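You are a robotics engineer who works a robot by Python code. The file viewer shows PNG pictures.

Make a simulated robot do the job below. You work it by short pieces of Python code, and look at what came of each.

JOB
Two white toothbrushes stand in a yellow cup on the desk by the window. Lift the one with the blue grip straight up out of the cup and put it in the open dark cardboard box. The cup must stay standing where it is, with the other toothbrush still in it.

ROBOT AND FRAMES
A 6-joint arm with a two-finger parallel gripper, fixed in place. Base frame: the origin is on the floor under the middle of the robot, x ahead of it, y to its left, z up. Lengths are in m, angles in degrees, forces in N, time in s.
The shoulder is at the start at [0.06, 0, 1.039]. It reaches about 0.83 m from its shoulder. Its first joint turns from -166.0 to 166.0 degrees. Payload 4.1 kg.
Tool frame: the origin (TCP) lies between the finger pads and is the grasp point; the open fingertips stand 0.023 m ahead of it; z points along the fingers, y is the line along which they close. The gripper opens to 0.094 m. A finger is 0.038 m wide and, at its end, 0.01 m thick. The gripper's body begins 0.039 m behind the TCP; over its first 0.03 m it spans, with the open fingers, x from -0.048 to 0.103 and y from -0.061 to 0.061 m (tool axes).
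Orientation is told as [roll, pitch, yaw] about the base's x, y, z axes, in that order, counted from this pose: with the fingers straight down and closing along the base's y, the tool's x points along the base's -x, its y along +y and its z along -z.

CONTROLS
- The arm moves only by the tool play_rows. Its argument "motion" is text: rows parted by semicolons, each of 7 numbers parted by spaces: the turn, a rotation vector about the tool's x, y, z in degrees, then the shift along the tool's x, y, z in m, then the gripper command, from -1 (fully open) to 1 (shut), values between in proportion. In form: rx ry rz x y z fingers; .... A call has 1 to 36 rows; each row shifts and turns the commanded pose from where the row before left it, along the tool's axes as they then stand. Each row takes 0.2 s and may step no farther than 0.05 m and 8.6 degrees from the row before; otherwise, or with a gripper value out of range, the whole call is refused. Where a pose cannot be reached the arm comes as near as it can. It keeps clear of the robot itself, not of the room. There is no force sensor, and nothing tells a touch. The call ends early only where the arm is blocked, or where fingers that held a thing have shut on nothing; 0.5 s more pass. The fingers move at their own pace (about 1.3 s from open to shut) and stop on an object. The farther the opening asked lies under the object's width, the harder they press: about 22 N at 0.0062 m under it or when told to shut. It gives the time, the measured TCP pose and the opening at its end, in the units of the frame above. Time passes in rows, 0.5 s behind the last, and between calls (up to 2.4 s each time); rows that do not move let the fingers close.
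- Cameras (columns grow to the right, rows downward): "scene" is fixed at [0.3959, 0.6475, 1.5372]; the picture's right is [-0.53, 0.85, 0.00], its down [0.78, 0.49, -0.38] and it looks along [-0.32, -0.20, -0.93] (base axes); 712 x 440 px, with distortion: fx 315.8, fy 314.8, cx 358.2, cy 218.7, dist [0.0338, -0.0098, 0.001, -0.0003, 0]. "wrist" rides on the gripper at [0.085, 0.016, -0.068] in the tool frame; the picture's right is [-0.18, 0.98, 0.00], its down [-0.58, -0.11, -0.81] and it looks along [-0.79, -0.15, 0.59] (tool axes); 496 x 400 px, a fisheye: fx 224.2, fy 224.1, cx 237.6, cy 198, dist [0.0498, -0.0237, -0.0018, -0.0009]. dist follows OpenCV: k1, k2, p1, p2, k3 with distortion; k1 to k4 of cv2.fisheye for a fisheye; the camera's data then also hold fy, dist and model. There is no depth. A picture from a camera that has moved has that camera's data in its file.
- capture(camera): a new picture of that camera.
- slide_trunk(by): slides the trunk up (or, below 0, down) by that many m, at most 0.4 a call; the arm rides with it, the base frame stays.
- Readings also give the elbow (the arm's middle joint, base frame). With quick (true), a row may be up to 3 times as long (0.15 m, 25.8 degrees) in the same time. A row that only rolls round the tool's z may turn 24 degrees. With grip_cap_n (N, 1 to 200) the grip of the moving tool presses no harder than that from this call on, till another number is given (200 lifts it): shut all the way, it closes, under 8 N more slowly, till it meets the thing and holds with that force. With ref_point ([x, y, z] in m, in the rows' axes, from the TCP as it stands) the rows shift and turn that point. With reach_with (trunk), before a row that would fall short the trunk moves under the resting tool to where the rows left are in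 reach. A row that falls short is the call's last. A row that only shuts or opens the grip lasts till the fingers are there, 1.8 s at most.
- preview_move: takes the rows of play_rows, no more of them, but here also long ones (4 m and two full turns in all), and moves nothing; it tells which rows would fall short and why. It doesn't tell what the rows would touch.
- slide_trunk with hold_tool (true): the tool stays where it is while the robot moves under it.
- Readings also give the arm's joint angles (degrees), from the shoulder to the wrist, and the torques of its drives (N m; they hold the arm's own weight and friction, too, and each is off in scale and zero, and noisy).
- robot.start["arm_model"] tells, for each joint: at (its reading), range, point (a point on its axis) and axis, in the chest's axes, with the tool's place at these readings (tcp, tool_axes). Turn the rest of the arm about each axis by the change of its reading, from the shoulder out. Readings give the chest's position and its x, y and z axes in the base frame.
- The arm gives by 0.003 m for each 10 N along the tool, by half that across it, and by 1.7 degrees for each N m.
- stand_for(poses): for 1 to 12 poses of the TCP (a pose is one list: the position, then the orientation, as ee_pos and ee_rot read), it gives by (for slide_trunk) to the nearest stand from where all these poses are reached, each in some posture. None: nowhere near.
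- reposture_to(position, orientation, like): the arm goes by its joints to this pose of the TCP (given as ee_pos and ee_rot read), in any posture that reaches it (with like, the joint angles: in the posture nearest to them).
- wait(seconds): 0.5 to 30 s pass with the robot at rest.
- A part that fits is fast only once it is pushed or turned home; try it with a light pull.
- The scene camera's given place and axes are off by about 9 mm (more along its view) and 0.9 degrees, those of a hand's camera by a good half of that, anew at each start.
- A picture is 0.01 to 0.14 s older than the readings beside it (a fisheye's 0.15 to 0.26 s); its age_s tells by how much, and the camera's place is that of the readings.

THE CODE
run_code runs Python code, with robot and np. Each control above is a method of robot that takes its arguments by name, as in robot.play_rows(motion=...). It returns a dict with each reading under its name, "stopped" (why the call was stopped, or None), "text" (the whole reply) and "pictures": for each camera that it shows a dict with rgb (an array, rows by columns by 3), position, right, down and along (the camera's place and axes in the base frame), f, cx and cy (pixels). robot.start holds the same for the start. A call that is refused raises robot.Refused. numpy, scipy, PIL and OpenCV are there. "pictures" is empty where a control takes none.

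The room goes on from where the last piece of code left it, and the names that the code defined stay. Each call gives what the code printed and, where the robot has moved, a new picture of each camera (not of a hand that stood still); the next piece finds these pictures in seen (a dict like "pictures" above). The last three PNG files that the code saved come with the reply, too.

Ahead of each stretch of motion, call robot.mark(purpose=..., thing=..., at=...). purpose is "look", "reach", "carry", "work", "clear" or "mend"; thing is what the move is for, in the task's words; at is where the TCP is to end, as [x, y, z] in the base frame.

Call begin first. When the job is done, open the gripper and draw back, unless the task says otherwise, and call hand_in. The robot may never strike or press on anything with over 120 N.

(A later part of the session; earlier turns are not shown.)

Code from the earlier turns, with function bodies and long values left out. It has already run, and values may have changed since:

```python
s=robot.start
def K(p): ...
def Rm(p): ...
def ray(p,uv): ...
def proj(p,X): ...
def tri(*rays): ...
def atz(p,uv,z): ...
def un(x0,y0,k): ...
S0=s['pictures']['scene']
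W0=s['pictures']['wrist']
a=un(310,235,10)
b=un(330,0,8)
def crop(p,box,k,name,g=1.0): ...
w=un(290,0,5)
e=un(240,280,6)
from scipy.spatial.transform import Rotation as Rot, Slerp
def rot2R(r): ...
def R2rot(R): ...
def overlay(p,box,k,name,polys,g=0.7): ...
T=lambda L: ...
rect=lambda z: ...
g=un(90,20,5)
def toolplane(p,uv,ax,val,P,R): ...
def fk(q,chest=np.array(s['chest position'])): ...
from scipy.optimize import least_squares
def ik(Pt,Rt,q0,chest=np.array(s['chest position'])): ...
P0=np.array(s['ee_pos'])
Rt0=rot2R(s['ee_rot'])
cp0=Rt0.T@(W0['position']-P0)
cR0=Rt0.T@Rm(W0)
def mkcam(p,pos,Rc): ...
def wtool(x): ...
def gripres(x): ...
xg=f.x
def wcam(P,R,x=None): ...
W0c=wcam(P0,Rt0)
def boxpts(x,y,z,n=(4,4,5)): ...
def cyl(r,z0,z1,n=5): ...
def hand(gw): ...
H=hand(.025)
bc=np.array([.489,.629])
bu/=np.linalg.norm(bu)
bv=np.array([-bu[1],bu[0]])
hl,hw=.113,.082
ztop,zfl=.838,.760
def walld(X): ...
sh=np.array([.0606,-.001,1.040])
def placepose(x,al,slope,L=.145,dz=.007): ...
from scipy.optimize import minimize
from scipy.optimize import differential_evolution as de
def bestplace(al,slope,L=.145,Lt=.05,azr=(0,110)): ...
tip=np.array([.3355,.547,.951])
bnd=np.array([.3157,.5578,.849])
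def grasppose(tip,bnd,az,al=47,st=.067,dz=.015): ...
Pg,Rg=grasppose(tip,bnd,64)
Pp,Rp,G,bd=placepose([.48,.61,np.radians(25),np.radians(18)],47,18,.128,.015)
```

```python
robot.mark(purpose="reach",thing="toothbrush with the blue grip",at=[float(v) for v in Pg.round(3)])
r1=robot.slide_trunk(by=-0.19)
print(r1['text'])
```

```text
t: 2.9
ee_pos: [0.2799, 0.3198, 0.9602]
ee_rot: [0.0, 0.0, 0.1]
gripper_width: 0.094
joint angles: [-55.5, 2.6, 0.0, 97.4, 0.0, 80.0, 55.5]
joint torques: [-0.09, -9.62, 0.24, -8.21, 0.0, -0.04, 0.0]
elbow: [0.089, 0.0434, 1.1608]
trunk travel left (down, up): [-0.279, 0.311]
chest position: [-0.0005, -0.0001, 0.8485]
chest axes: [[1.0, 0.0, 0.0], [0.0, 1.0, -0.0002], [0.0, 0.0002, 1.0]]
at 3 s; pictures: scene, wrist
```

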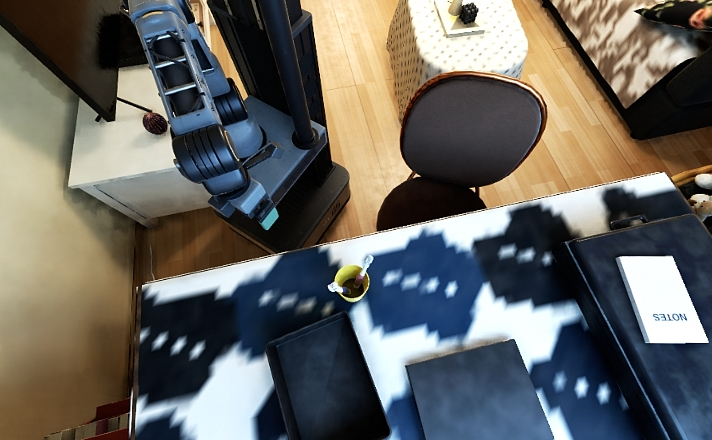

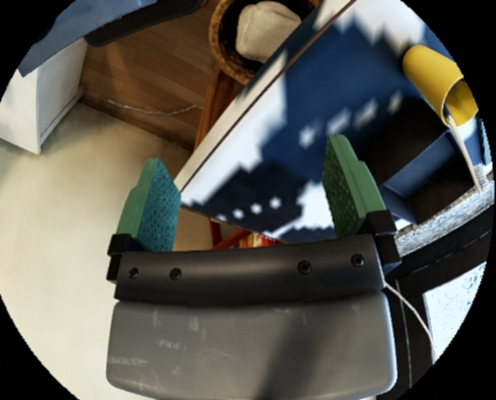

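```python
W1=seen['wrist'];S1=seen['scene']
def pose(r): return np.array(r['ee_pos']),rot2R(r['ee_rot'])
def gcmd(wd): return float(np.clip(1-2*wd/.094,-1,1))
def rows(P,R,path):
    out=[]
    for p,r,gv in path:
        rv=Rot.from_matrix(R.T@r).as_rotvec(degrees=True);d=R.T@(p-P)
        out.append(' '.join(['%.3f'%v for v in rv]+['%.5f'%v for v in d]+['%.3f'%gv]));P,R=p,r
    return '; '.join(out)
def ease(n,k=.6):
    t=np.arange(1,n+1)/n;return k*(3*t*t-2*t**3)+(1-k)*t
def line(P,R,P2,R2,n,g0,g1=None):
    g1=g0 if g1 is None else g1
    sl=Slerp([0,1],Rot.from_matrix([R,R2]))
    return [(P+(P2-P)*t,sl(min(t,1)).as_matrix(),g0+(g1-g0)*t) for t in ease(n)]
Pc,Rc=pose(r1)
Ppre=Pg-.085*Rg[:,2]
path=line(Pc,Rc,Ppre,Rg,13,-1,gcmd(.05))
q=r1['joint angles']
for p,r,_ in path:
    q,er=ik(p,r,q,np.array(r1['chest position']));X=p+hand(.09)@r.T
    print(q.round(),round(er,4),X[:,2].min().round(3),np.linalg.norm(X-tip,axis=1).min().round(3),np.linalg.norm(X-[.245,.581,.951],axis=1).min().round(3))
m=rows(Pc,Rc,path)
print(robot.preview_move(motion=m)['text'])
```

```text
[-56.   3.   0.  97.  -0.  78.  54.] 0.0 0.935 0.164 0.195
[-57.   3.   0.  98.  -1.  75.  51.] 0.0 0.932 0.155 0.187
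[-58.   2.   0.  98.  -1.  71.  48.] 0.0 0.928 0.144 0.176
[-58.   2.   0.  99.  -1.  66.  45.] 0.0 0.924 0.131 0.164
[-59.   2.   0.  99.  -1.  60.  40.] 0.0 0.92 0.117 0.148
[-60.   3.   0. 100.  -1.  55.  35.] 0.0 0.917 0.103 0.132
[-60.   3.   0. 101.   1.  48.  29.] 0.0 0.914 0.092 0.116
[-60.   4.   0. 102.   3.  42.  22.] 0.0 0.912 0.083 0.102
[-60.   5.   0. 102.   7.  37.  14.] 0.0 0.911 0.076 0.088
[-60.   6.   0. 102.  12.  32.   5.] 0.0 0.91 0.07 0.077
[-60.   7.   0. 102.  18.  29.  -5.] 0.0 0.91 0.066 0.067
[-59.   8.   0. 102.  24.  26. -14.] 0.0 0.91 0.063 0.06
[-59.   9.   0. 102.  30.  25. -21.] 0.0 0.911 0.062 0.055
every row is in reach
at 3 s; pictures: scene, wrist
```

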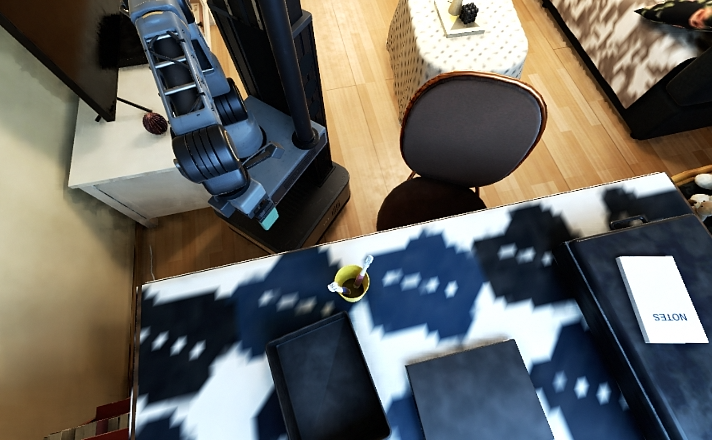

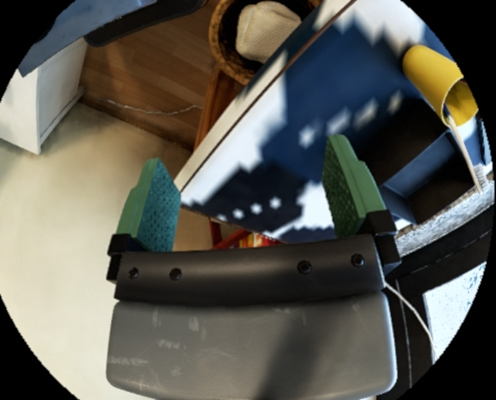

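```python
r2=robot.play_rows(motion=m);print(r2['text'])
W2=robot.capture(camera='wrist')['pictures']['wrist'];S2=robot.capture(camera='scene')['pictures']['scene']
crop(W2,(100,0,400,280),4,'a.png',0.7)
crop(S2,(260,190,400,330),7,'b.png',0.8)
crop(W1,(376,30,496,230),6,'c.png',0.7)
```

```text
t: 5.9
ee_pos: [0.303, 0.4822, 0.95]
ee_rot: [17.9, -46.1, 50.9]
gripper_width: 0.05
joint angles: [-59.4, 8.6, 0.0, 102.2, 29.3, 24.5, -21.0]
joint torques: [0.41, -12.02, -0.28, -9.08, 0.28, -0.62, -0.04]
elbow: [0.1007, 0.0714, 1.1531]
joints allow a turn about the tool's z of: [190.0, -150.0]
trunk travel left (down, up): [-0.279, 0.311]
chest position: [-0.0006, -0.0001, 0.8485]
chest axes: [[1.0, 0.0, 0.0001], [0.0, 1.0, -0.0001], [-0.0001, 0.0001, 1.0]]
at 6 s; pictures: scene, wrist, a.png, b.png, c.png
```

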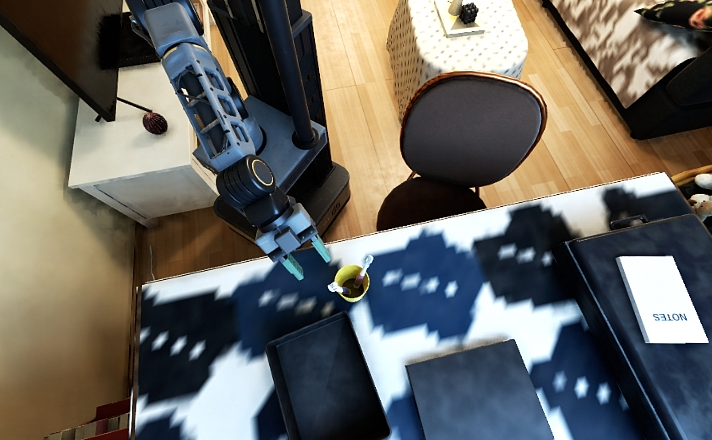

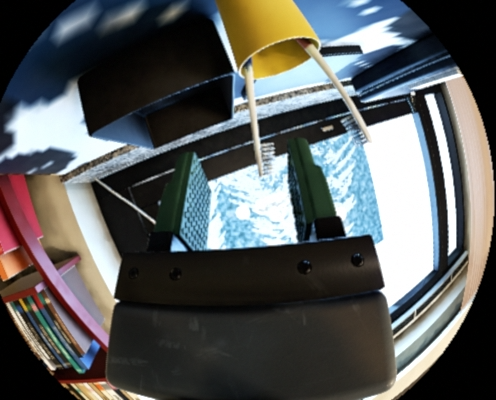

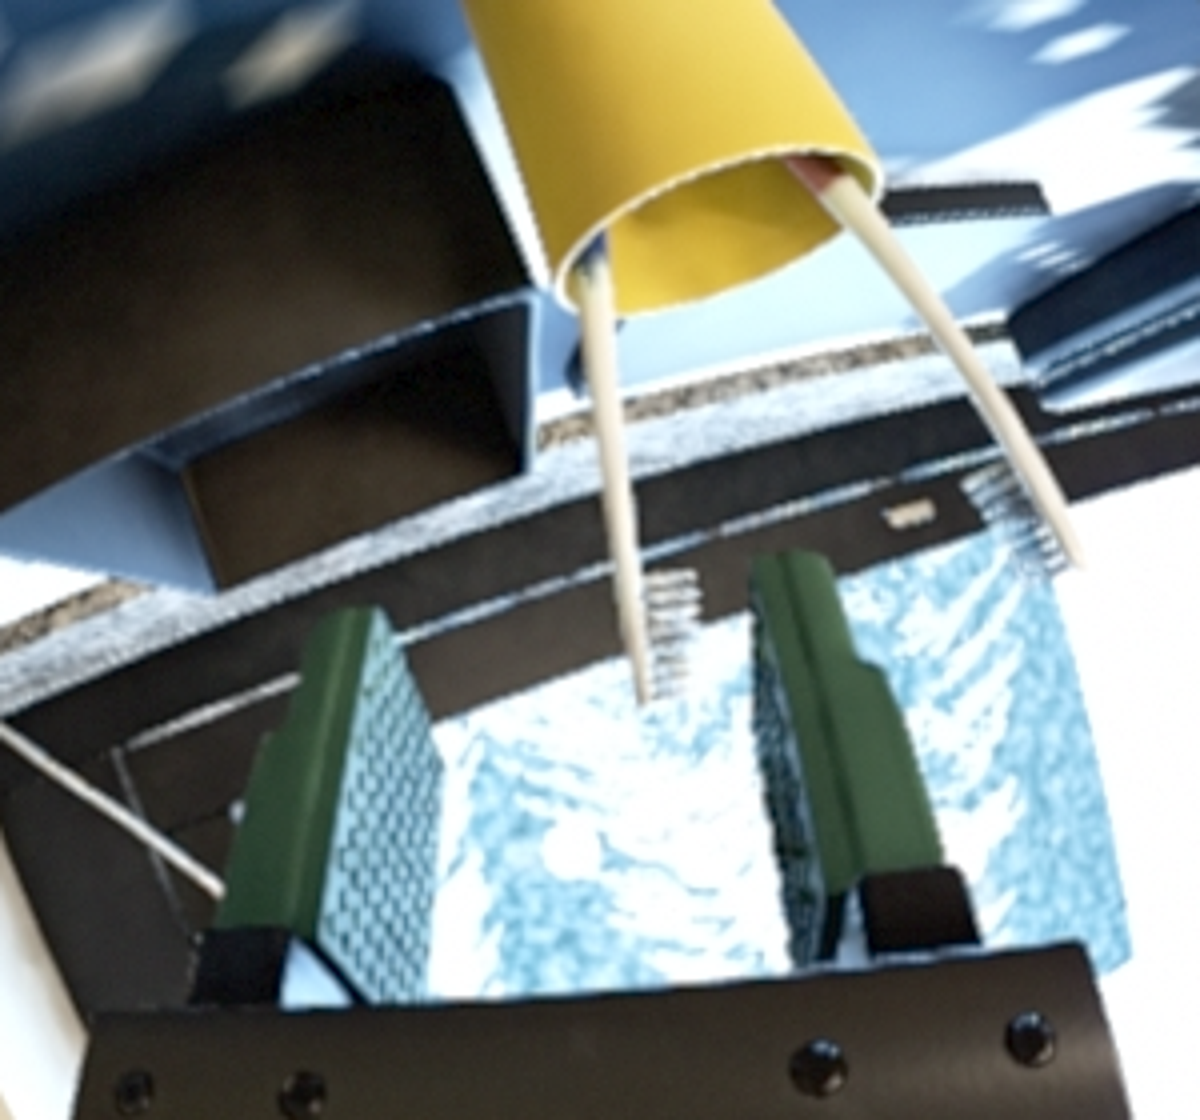

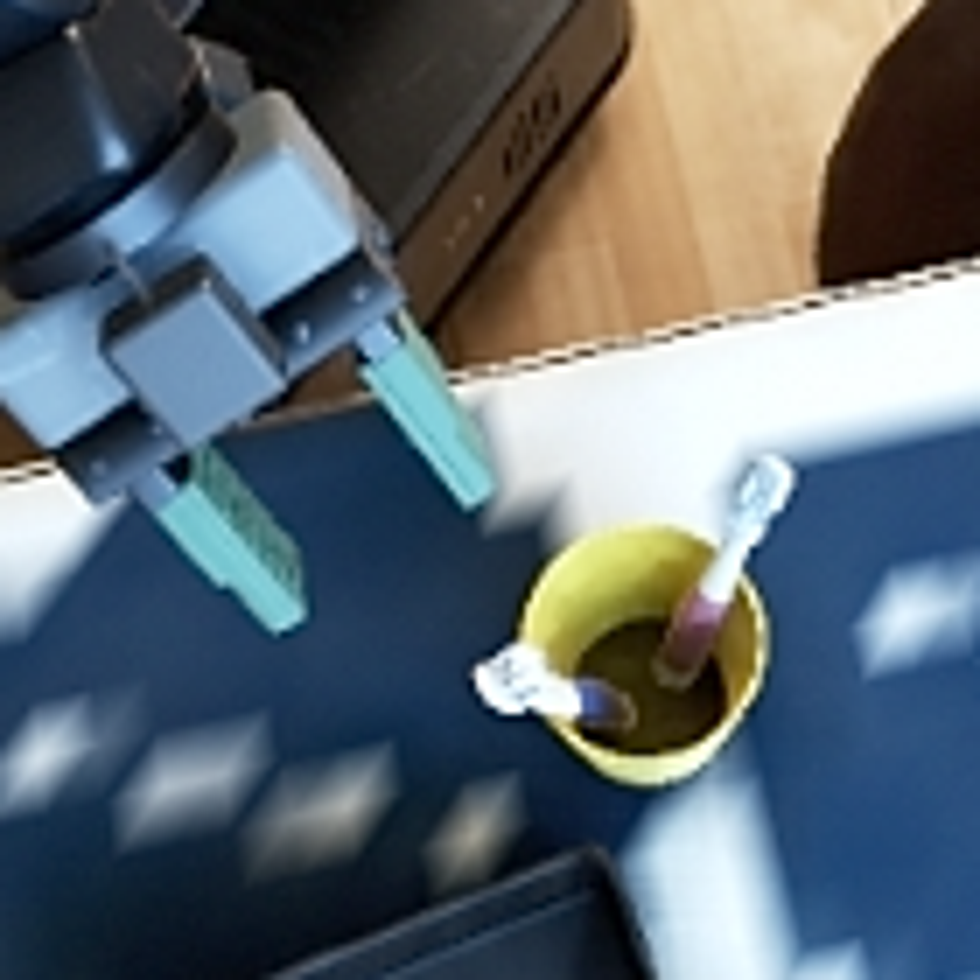

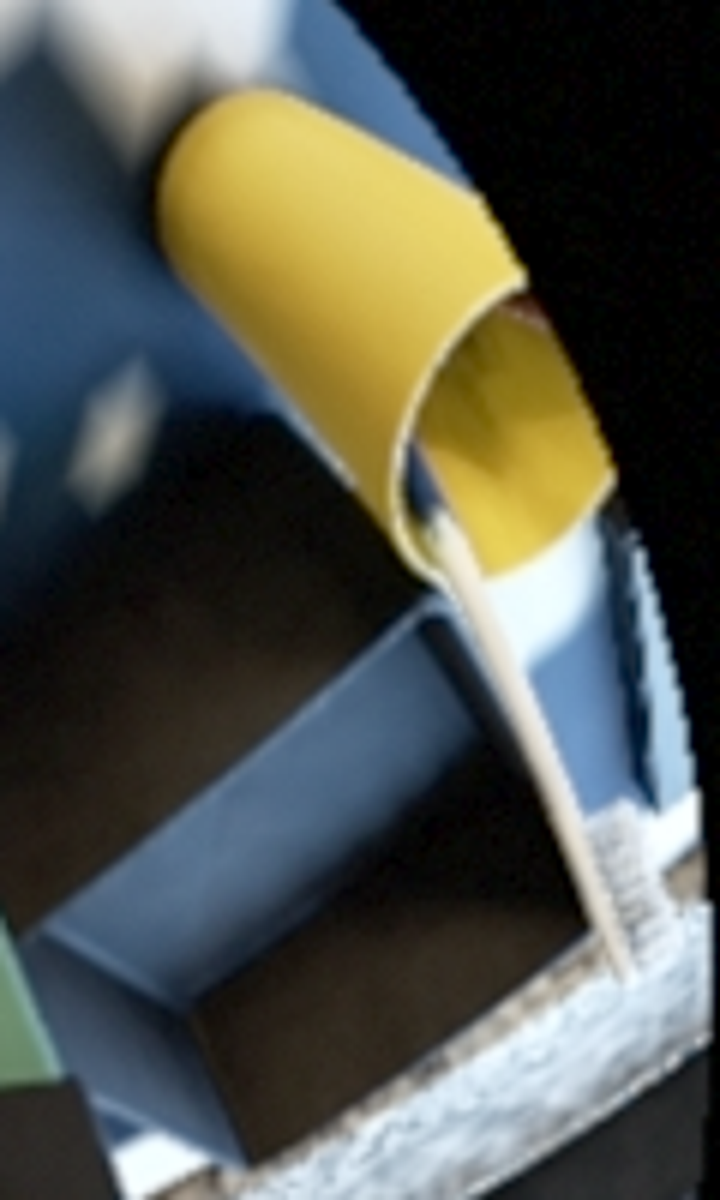

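```python
crop(W2,(60,0,260,170),6,'a.png',0.5)
crop(W2,(220,20,390,190),7,'b.png',0.9)
crop(W0,(310,50,450,180),8,'c.png',0.5)
```

```text
at 6 s; pictures: a.png, b.png, c.png
```

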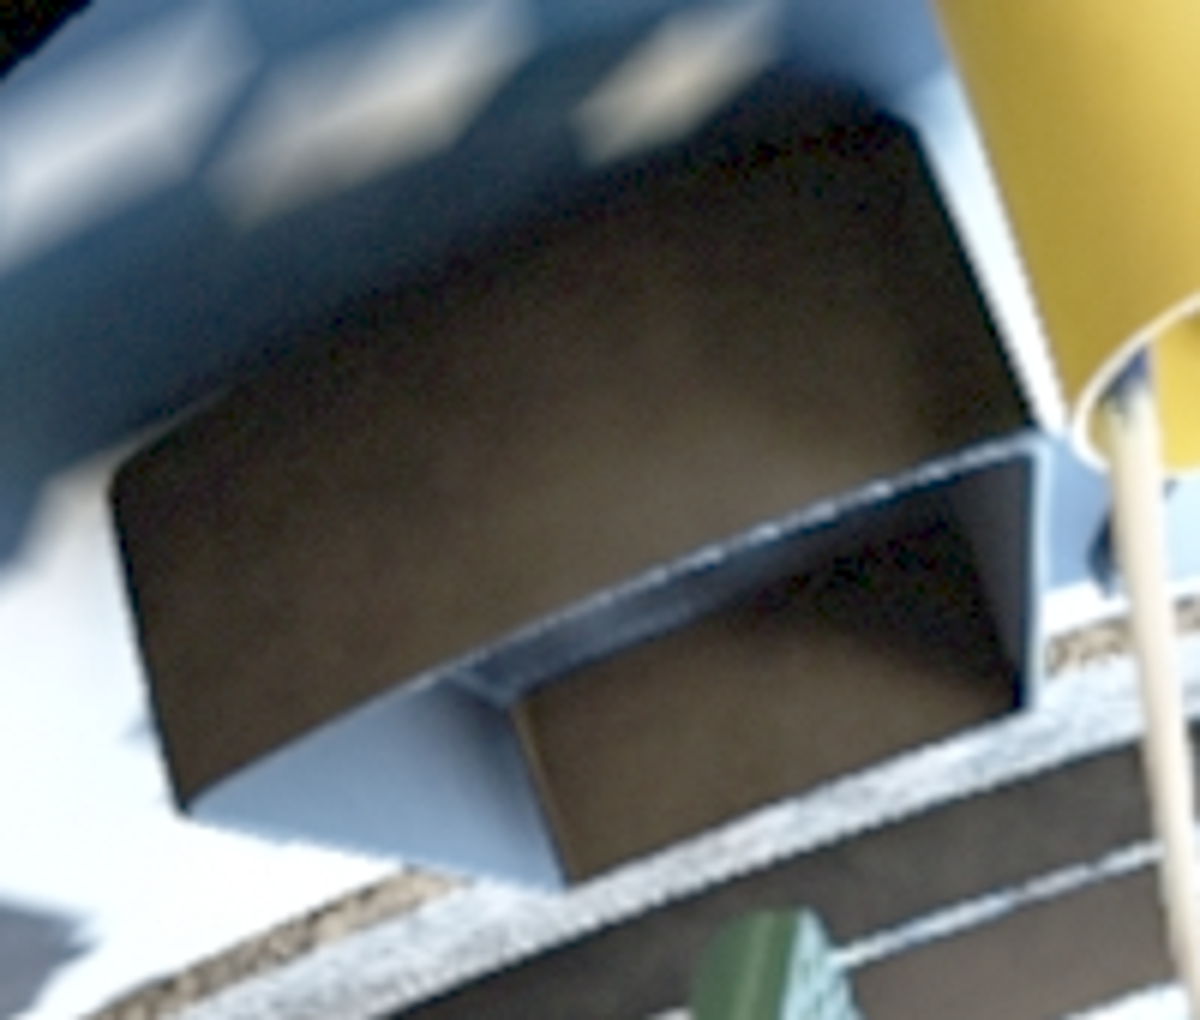

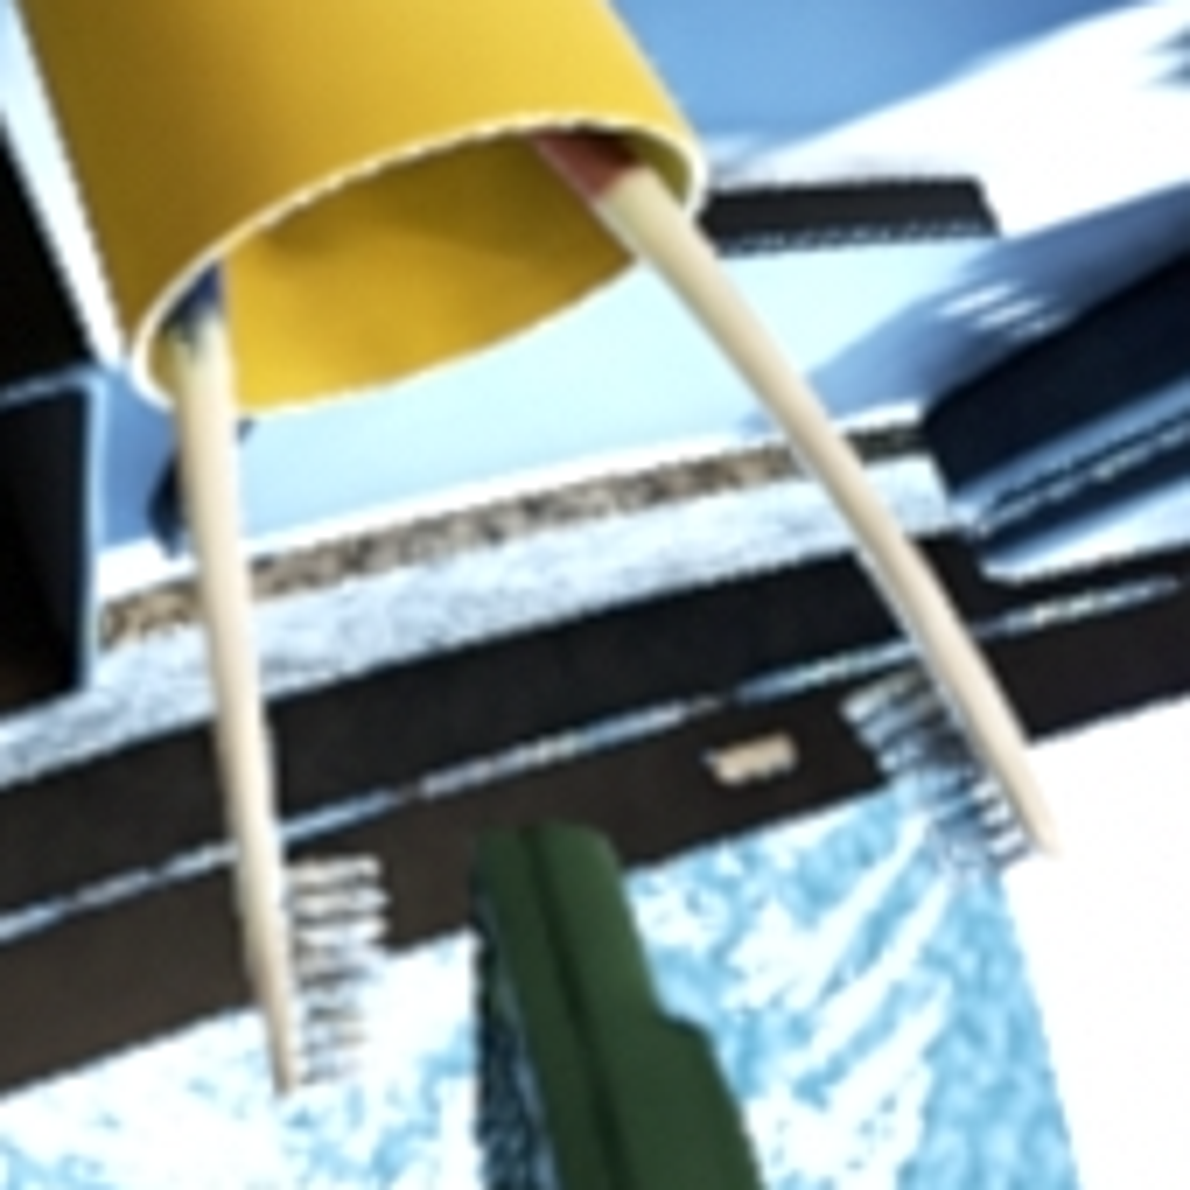

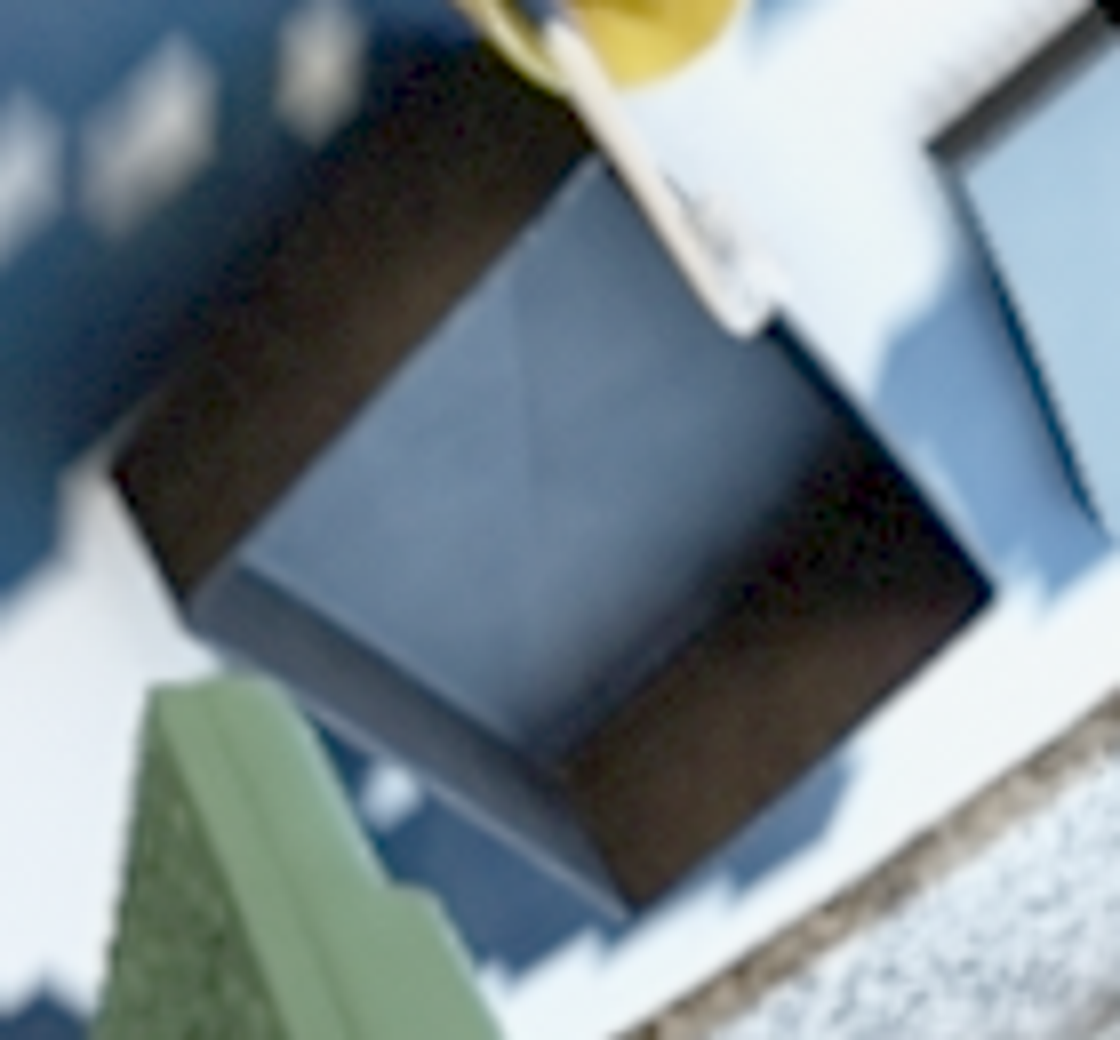

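```python
w2a=un(60,0,6);w2b=un(220,20,7);w0c=un(310,50,8);w1=un(376,30,6);s2=un(260,190,7);w2=un(100,0,4)
# tool poses recovered from the cameras' data
cpn=np.array([.0846,.016,-.0676])
def toolof(W):
    R=Rm(W)@cR0.T;R=Rot.from_matrix(R).as_matrix();return W['position']-R@cp0,R
TP={'w0':toolof(W0),'w1':toolof(W1),'w2':toolof(W2)}
print([(v[0],R2rot(v[1])) for v in TP.values()])
obs={
'tip':[('s',a(180,512),1),('w0',b(582,735),1),('w1',w1(625,978),1),('w2',w2b(287,1095),.7)],
'bnd':[('s',a(328,548),1.5),('w0',b(397,428),1),('w1',w1(440,520),1),('w2',w2b(197,335),1)],
'rtip':[('s',a(608,200),1),('w0',b(826,295),1),('w2',w2b(1052,855),.7)],
'rbnd':[('s',a(518,400),1.5),('w0',b(490,235),1),('w2',w2b(622,188),1)],
'desk':[('s',(141,286),1),('w0',(184.5,146),1)],
'Dfloor':[('w0',w0c(555,775),1.5),('w1',w1(187,1012),1),('w2',w2a(512,706),1)],
}
bobs={(-1,-1,1):[('s',e(152,388)),('w0',w0c(185,622)),('w2',w2a(178,815))],
(-1,1,1):[('s',e(637,180)),('w2',w2a(1045,430)),('w1',w1(437,597))],
(1,1,1):[('s',e(905,925)),('w0',w0c(1000,595)),('w2',w2a(1033,708))],
(1,-1,1):[('w0',w0c(630,920)),('w2',w2a(565,890)),('w1',w1(245,1175))],
(-1,-1,0):[('w0',w0c(105,470)),('w2',w2a(108,478))],
(-1,1,0):[('w2',w2a(912,122)),('w1',w1(285,412))]}
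P2,R2=TP['w2']
fobs=[(P2,R2,(-1,-.025),s2(307,617)),(P2,R2,(-1,.025),s2(467,511)),(P2,R2,(1,-.025),s2(301,556)),(P0,Rt0,(-1,.057),g(712,823)),(P0,Rt0,(1,.057),g(795,735))]
names=list(obs);ng=len(xg)
def scam(y): return mkcam(S0,S0['position']+y[:3],Rot.from_rotvec(y[3:6]).as_matrix()@Rm(S0))
def bcorner(B,k):
    u=np.array([np.cos(B[2]),np.sin(B[2])]);v=np.array([-u[1],u[0]]);return np.r_[B[:2]+k[0]*B[3]*u+k[1]*B[4]*v,B[6] if k[2] else B[5]]
def cams(x):
    C={'s':scam(x[ng:ng+6])}
    for i,k in enumerate(TP):
        d=x[ng+13+6*i:ng+19+6*i];C[k]=wcam(TP[k][0]+d[:3],Rot.from_rotvec(d[3:]).as_matrix()@TP[k][1],x[:ng])
    return C
def allres(x):
    C=cams(x);B=x[ng+6:ng+13];X=x[ng+31:].reshape(-1,3);res=[]
    for n,p in zip(names,X):
        for k,uv,sg in obs[n]: res+=list((proj(C[k],p)[0]-uv)/sg)
    for kk,L in bobs.items():
        for k,uv in L: res+=list((proj(C[k],bcorner(B,kk))[0]-uv)/.8)
    for P,R,(sx,y),uv in fobs: res+=list((proj(C['s'],P+R@[sx*x[6],y,.023])[0]-uv)/1.)
    t=wtool(x[:ng])
    for p,uv in [((x[6],-.025,.023),w2(380,607)),((-x[6],-.025,.023),w2(445,760)),((x[6],.025,.023),w2(753,556)),((x[7],-.025,x[8]),w2(315,935)),((x[7],.025,x[8]),w2(828,897))]: res+=list((proj(t,np.array(p))[0]-uv)/.8)
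    dd=x[ng+13:ng+31].reshape(3,6)/np.r_[[.0008]*3,[np.radians(.15)]*3]
    return np.r_[res,gripres(x[:ng]),x[ng:ng+3]/.007,x[ng+3:ng+6]/np.radians(.6),dd.ravel()]
x0=np.r_[xg,np.zeros(6),.489,.629,.93,.116,.085,.755,.838,np.zeros(18),tip,bnd,.245,.58,.95,.267,.575,.85,.5575,.122,.75,.62,.67,.76]
f=least_squares(allres,x0,x_scale=.001);xa=f.x
print(f.fun.round(1));print('wrist',xa[:3],np.degrees(xa[3:6]),'scene',xa[ng:ng+3],np.degrees(xa[ng+3:ng+6]))
B=xa[ng+6:ng+13];print('box',B,np.degrees(B[2]));PT=dict(zip(names,xa[ng+31:].reshape(-1,3)));print(PT)
C=cams(xa)
cov=np.linalg.inv(f.jac.T@f.jac);print(np.sqrt(np.diag(cov))[ng+6:ng+13],np.sqrt(np.diag(cov))[ng+31:ng+37])
```

```text
[(array([0.2795, 0.3212, 1.1502]), array([0. , 0. , 0.1])), (array([0.2798, 0.3197, 0.9617]), array([-0.0319, -0.1755,  0.0321])), (array([0.3038, 0.4809, 0.9503]), array([ 17.9025, -46.0756,  50.805 ]))]
[ 0.7  1.6 -0.8 -1.8  0.1  0.1 -0.1  0.6 -1.3 -0.5  0.2  1.2  0.3  0.9
  0.6 -1.2  0.2  2.1 -1.2  0.3  0.8  0.2 -0.7 -0.7  0.9  0.1 -0.2 -0.3
 -0.5 -0.2  0.5 -0.6  0.2 -0.5  0.7  0.4 -0.7 -0.2  1.7 -0.5 -0.3 -0.3
 -0.8 -1.5 -0.1  1.5  0.   1.3  1.4 -0.   0.4 -0.8  0.9  0.4 -0.9  0.7
  0.7  0.3 -0.8 -0.   1.2 -0.9  0.5  0.7 -1.2  1.2  0.2 -1.1 -1.   0.2
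 -0.2 -0.4 -0.9 -0.2 -0.5 -0.8  0.4 -0.3 -0.2 -0.8  0.5 -0.4  1.4  1.5
 -0.9  0.3  1.7  1.1 -1.7 -0.   0.9 -0.  -1.4 -0.4 -0.4 -1.6 -0.1  0.6
 -0.7 -1.   0.9  0.  -0.   0.1 -0.  -0.1 -0.   0.1 -0.  -0.1 -0.1  0.6
 -0.1 -0.5 -0.   0.3 -0.1 -0.2 -0.   0.2 -0.  -0.1  2.4 -0.9 -0.3  0.5
 -0.2 -1.4 -0.1 -0.8  0.7 -0.8 -0.7  0.6 -0.3 -0.   0.3 -0.2  0.9 -0.3
  0.5 -0.1  1.   0.9  1.  -0.2  0.9 -0.4 -2.4 -0.1 -0.9  0.4 -1.5]
wrist [ 0.0096 -0.0035 -0.0012] [ 0.2049 -0.066  -0.5687] scene [-0.0059  0.0051 -0.0055] [-0.4255  0.335  -0.1658]
box [0.4769 0.6297 0.9393 0.1155 0.0859 0.767  0.8404] 53.81971202531925
{'tip': array([0.3295, 0.5478, 0.9479]), 'bnd': array([0.3085, 0.5547, 0.8567]), 'rtip': array([0.2387, 0.5835, 0.9481]), 'rbnd': array([0.2588, 0.5735, 0.857 ]), 'desk': array([0.5437, 0.1266, 0.7574]), 'Dfloor': array([0.6045, 0.668 , 0.7737])}
[0.0015 0.0016 0.0045 0.0009 0.0006 0.0017 0.0013] [0.001  0.0014 0.0009 0.0013 0.0021 0.0016]
at 6 s; pictures: none, as the robot has not moved
```

```python
tip,bnd=PT['tip'],PT['bnd']
rimobs=[('w2',w2b(*q)) for q in [(137,365),(200,265),(330,185),(560,118),(697,180),(560,310),(300,408)]]+[('w0',b(*q)) for q in [(318,340),(450,190),(595,340),(460,490),(360,235)]]+[('s',a(*q)) for q in [(248,460),(592,460),(420,298),(420,632)]]+[('w1',w1(*q)) for q in [(395,500),(440,360),(520,280),(520,570)]]
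def rr(x): return [np.linalg.norm(atz(C[k],uv,x[2])[:2]-x[:2])-x[3] for k,uv in rimobs]
fr=least_squares(rr,[.29,.565,.86,.037]);rim=fr.x;print('rim',rim,np.round(fr.fun,4))
bd=(bnd-tip)/np.linalg.norm(bnd-tip);print('bd',bd,np.degrees(np.arctan2(-bd[1],-bd[0])),np.degrees(np.arccos(-bd[2])))
nrm=np.cross(bd,[0,0,1]);nrm/=np.linalg.norm(nrm);side=np.cross(nrm,bd)
def onpl(uv):
    o,d=ray(C['w2'],uv);X=o+d*((tip-o)@nrm)/(d@nrm);return np.array([(X-tip)@bd,(X-tip)@side])
print('side',side)
for L_,R_ in [((243,920),(289,915)),((237,860),(284,855)),((237,860),(378,858)),((220,750),(272,745)),((205,620),(256,615)),((185,500),(243,495)),((178,420),(236,415))]:
    print(onpl(w2b(*L_)),onpl(w2b(*R_)))
o,d=ray(C['s'],a(395,568));print('butt',atz(C['s'],a(385,565),.775),tip+bd*(tip[2]-.775)/-bd[2],(tip[2]-.775)/-bd[2])
for q in [(108,350),(208,280),(287,385),(187,450)]: print('dark',toolplane(C['s'],s2(*q),0,-.048,P2,R2))
for q in [(92,505),(405,298),(50,452),(358,245),(280,135)]: print('body',toolplane(C['s'],s2(*q),0,-.024,P2,R2))
print('tip in tool',R2.T@(tip-P2),R2.T@(bnd-P2))
```

```text
rim [0.2839 0.5657 0.8601 0.0357] [ 0.0002 -0.0001 -0.0007  0.0002 -0.001  -0.0018  0.0019 -0.0001 -0.0006
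 -0.0003 -0.0005 -0.0005 -0.0002  0.0021  0.0008 -0.001   0.0005  0.0001
  0.001   0.0001]
bd [-0.2239  0.0741 -0.9718] -18.303352130083223 13.643140764434277
side [-0.9226  0.3052  0.2359]
[ 0.0216 -0.0031] [0.0217 0.0024]
[ 0.0288 -0.0031] [0.0288 0.0025]
[ 0.0288 -0.0031] [0.0274 0.0135]
[ 0.042  -0.0037] [0.0418 0.0025]
[ 0.0576 -0.0038] [0.0574 0.0023]
[ 0.0725 -0.0045] [0.072  0.0025]
[ 0.0825 -0.0042] [0.0819 0.0028]
butt [0.2939 0.5614 0.775 ] [0.2896 0.561  0.775 ] 0.17796609871316993
dark [-0.048  -0.0117 -0.0792]
dark [-0.048   0.0171 -0.0798]
dark [-0.048   0.0161 -0.0464]
dark [-0.048  -0.0128 -0.0469]
body [-0.024  -0.0467 -0.0395]
body [-0.024   0.0483 -0.0387]
body [-0.024  -0.0458 -0.0576]
body [-0.024   0.047  -0.0576]
body [-0.024   0.0482 -0.0926]
tip in tool [-0.0455  0.0057  0.055 ] [0.0256 0.0077 0.1162]
at 6 s; pictures: none, as the robot has not moved
```

```python
def hand(gw):
    return np.vstack([boxpts((-.019,.019),(gw/2,gw/2+.011),(0,.023),(3,2,3)),boxpts((-.019,.019),(-gw/2-.011,-gw/2),(0,.023),(3,2,3)),
      boxpts((-.019,.019),(gw/2,gw/2+.016),(-.04,0),(3,2,3)),boxpts((-.019,.019),(-gw/2-.016,-gw/2),(-.04,0),(3,2,3)),
      boxpts((-.025,.025),(-.05,.05),(-.1,-.039),(3,5,10)),boxpts((-.048,-.025),(-.017,.018),(-.085,-.045),(2,3,8)),cyl(.04,-.115,-.095,3),cyl(.047,-.21,-.12),boxpts((.07,.115),(-.005,.034),(-.10,-.06),(3,3,3)),boxpts((.03,.07),(0,.025),(-.105,-.095),(4,2,2))])
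H=hand(.03)
bc=B[:2].copy();bu=np.array([np.cos(B[2]),np.sin(B[2])]);bv=np.array([-bu[1],bu[0]]);hl,hw=B[3]-.004,B[4]-.004;ztop,zfl=.841,.772
sh=np.array([.06,0,.99])
for al in (43,47,51):
  st=.038+.0185/np.sin(np.radians(al));dz=.0185/np.tan(np.radians(al))
  placepose.__defaults__=(.182-st,dz)
  for slope in (6,10,14):
    best=bestplace(al,slope,.182-st,st,(0,70))
    P,R,G,bd_=placepose(best.x,al,slope)
    print(al,slope,'clear %.4f'%-best.fun,P,np.degrees(best.x[2:]).round(),'tilt',np.degrees(np.arccos(-R[2,2])).round(),'low',((P+H@R.T)[:,2].min()-zfl).round(4))
```

```text
43 6 clear 0.0102 [0.4709 0.6189 0.8071] [22.  6.] tilt 41.0 low 0.0026
43 10 clear 0.0143 [0.4661 0.6218 0.8158] [20. 12.] tilt 38.0 low 0.0092
43 14 clear 0.0193 [0.4632 0.6177 0.8246] [22. 13.] tilt 35.0 low 0.0181
47 6 clear 0.0106 [0.4717 0.6182 0.806 ] [22. 11.] tilt 38.0 low -0.0001
47 10 clear 0.0149 [0.4677 0.6175 0.8147] [22. 14.] tilt 35.0 low 0.0078
47 14 clear 0.0192 [0.4665 0.6126 0.8234] [24. 15.] tilt 32.0 low 0.0164
51 6 clear 0.0107 [0.473  0.6164 0.8048] [23. 14.] tilt 36.0 low -0.0024
51 10 clear 0.0149 [0.4706 0.6126 0.8135] [24. 16.] tilt 32.0 low 0.0062
51 14 clear 0.0183 [0.471  0.6071 0.822 ] [27. 19.] tilt 30.0 low 0.0144
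at 6 s; pictures: none, as the robot has not moved
```

```python
al=47;st=.038+.0185/np.sin(np.radians(al));dz=.0185/np.tan(np.radians(al));placepose.__defaults__=(.182-st,dz)
Pg,Rg=grasppose(tip,bnd,70,al,st,dz);Pg=Pg-.0007*side
d=xa[ng+25:ng+31];Pc=P2+d[:3];Rc=Rot.from_rotvec(d[3:]).as_matrix()@R2
print(Pc,Pg,R2rot(Rg),Rc.T@(Pg-Pc))
path=line(Pc,Rc,Pg,Rg,8,gcmd(.05),gcmd(.042))
red=np.linspace(PT['rtip'],PT['rbnd'],20);ring=np.array([[rim[0]+rim[3]*np.cos(t),rim[1]+rim[3]*np.sin(t),rim[2]] for t in np.linspace(0,6.28,90)])
from scipy.spatial.distance import cdist
cl=[(cdist(p+hand(.046)@r.T,red).min().round(3),cdist(p+hand(.046)@r.T,ring).min().round(3)) for p,r,_ in path];print(cl)
print('closed: rim',cdist(Pg+hand(.005)@Rg.T,ring).min())
robot.mark(purpose="reach",thing="toothbrush with the blue grip",at=[float(v) for v in Pg.round(3)])
r3=robot.play_rows(motion=rows(Pc,Rc,path));print(r3['text'])
W3=robot.capture(camera='wrist')['pictures']['wrist'];S3=robot.capture(camera='scene')['pictures']['scene']
c3=wcam(Pg,Rg,xa[:ng]);c3['rgb']=W3['rgb']
overlay(c3,(150,60,370,280),5,'a.png',[([tip,tip+.029*bd,tip+st*bd,bnd],(255,0,0)),(ring[::4],(0,255,0))])
sc=dict(C['s']);sc['rgb']=S3['rgb']
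overlay(sc,(280,210,400,330),8,'b.png',[([tip,bnd],(255,0,0))])
```

```text
[0.3035 0.479  0.9502] [0.3143 0.5395 0.8978] [ 19.4485 -44.9176  56.0002] [0.0004 0.0056 0.0806]
[(np.float64(0.075), np.float64(0.069)), (np.float64(0.069), np.float64(0.061)), (np.float64(0.061), np.float64(0.051)), (np.float64(0.053), np.float64(0.041)), (np.float64(0.046), np.float64(0.032)), (np.float64(0.038), np.float64(0.027)), (np.float64(0.033), np.float64(0.022)), (np.float64(0.029), np.float64(0.019))]
closed: rim 0.008428978901453504
t: 8.1
ee_pos: [0.3143, 0.5427, 0.8988]
ee_rot: [19.9, -45.4, 56.2]
gripper_width: 0.041
joint angles: [-59.9, 22.6, 0.0, 92.0, 43.3, 25.4, -37.7]
joint torques: [0.02, -16.04, 0.12, -8.45, 0.24, -0.51, 0.05]
elbow: [0.1396, 0.134, 1.1244]
joints allow a turn about the tool's z of: [210.0, -130.0]
trunk travel left (down, up): [-0.279, 0.311]
chest position: [-0.0005, 0.0, 0.8485]
chest axes: [[1.0, 0.0, 0.0], [0.0, 1.0, -0.0002], [0.0, 0.0002, 1.0]]
at 8 s; pictures: scene, wrist, a.png, b.png
```

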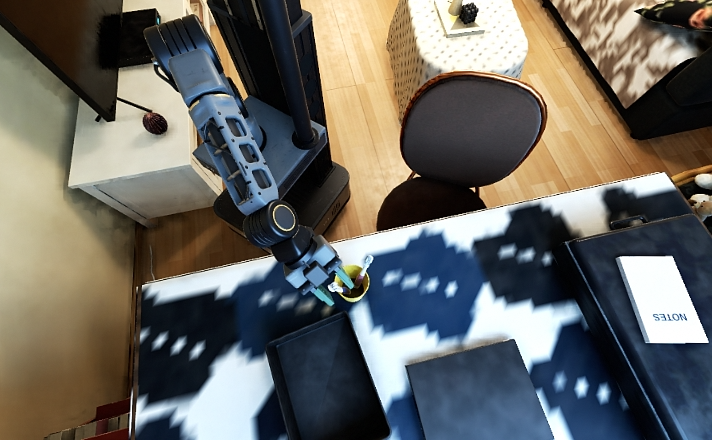

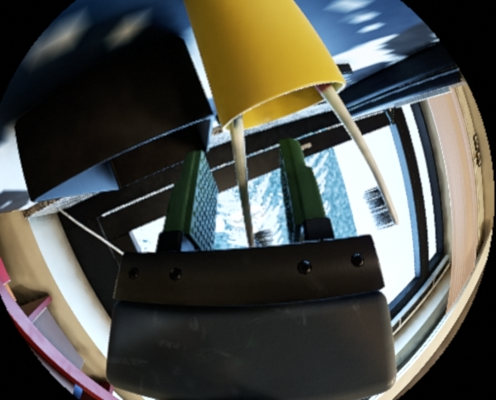

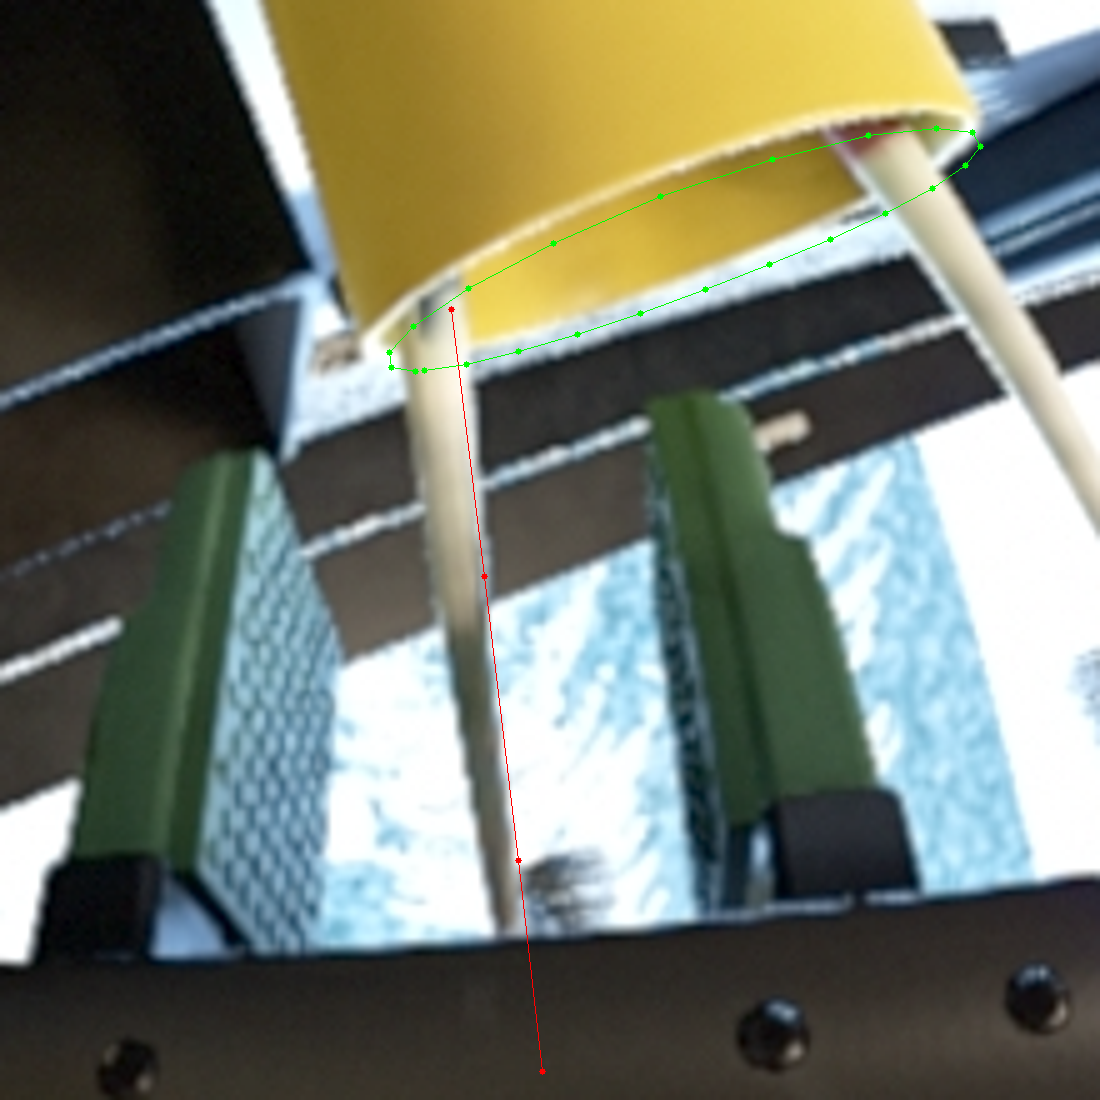

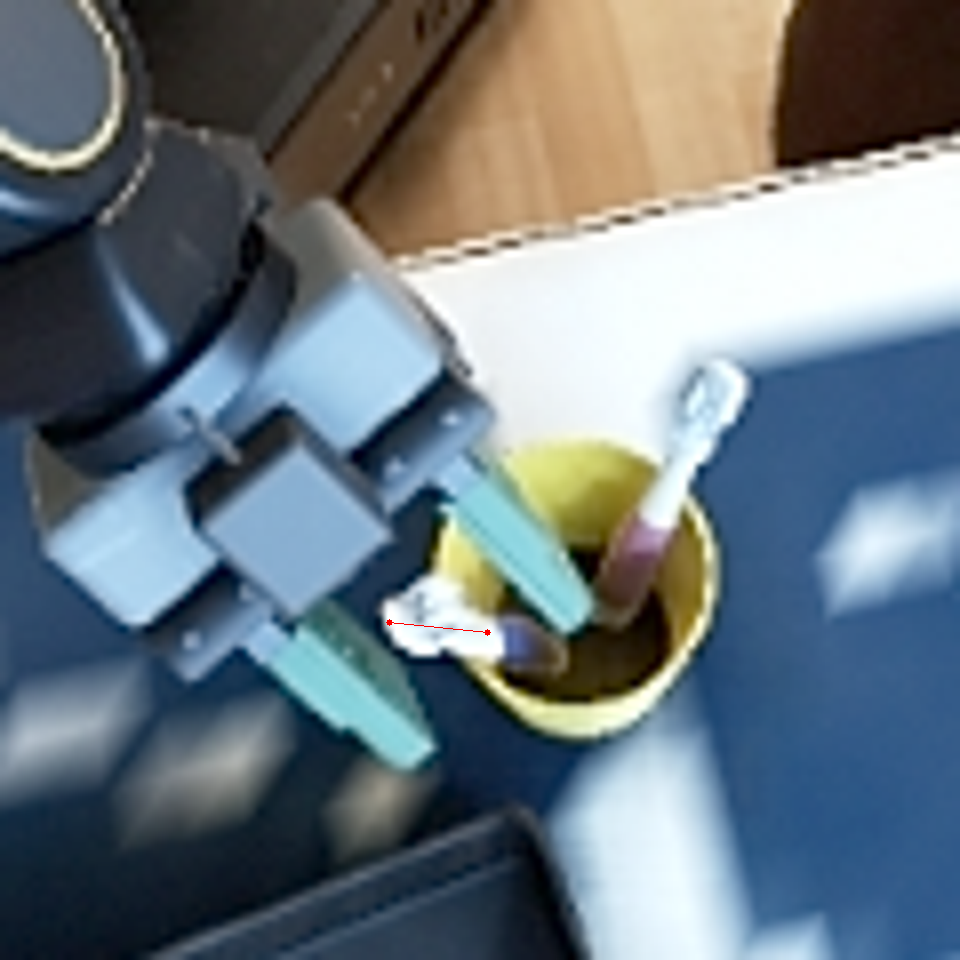

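```python
r4=robot.play_rows(motion="0 0 0 0 0 0 1");print(r4['text'])
W4=robot.capture(camera='wrist')['pictures']['wrist'];S4=robot.capture(camera='scene')['pictures']['scene']
crop(W4,(150,60,370,280),5,'a.png',.7);crop(S4,(280,210,400,330),8,'b.png',.7)
```

```text
t: 9.1
ee_pos: [0.3143, 0.5428, 0.8986]
ee_rot: [19.6, -45.4, 56.2]
gripper_width: 0.006
joint angles: [-59.9, 22.7, 0.0, 92.0, 43.3, 25.4, -37.7]
joint torques: [-0.19, -15.69, -0.22, -8.55, 0.3, -0.51, -0.01]
elbow: [0.1396, 0.134, 1.1244]
joints allow a turn about the tool's z of: [210.0, -130.0]
trunk travel left (down, up): [-0.279, 0.311]
chest position: [-0.0005, 0.0, 0.8485]
chest axes: [[1.0, 0.0, 0.0], [0.0, 1.0, -0.0002], [0.0, 0.0002, 1.0]]
at 9 s; pictures: scene, wrist, a.png, b.png
```

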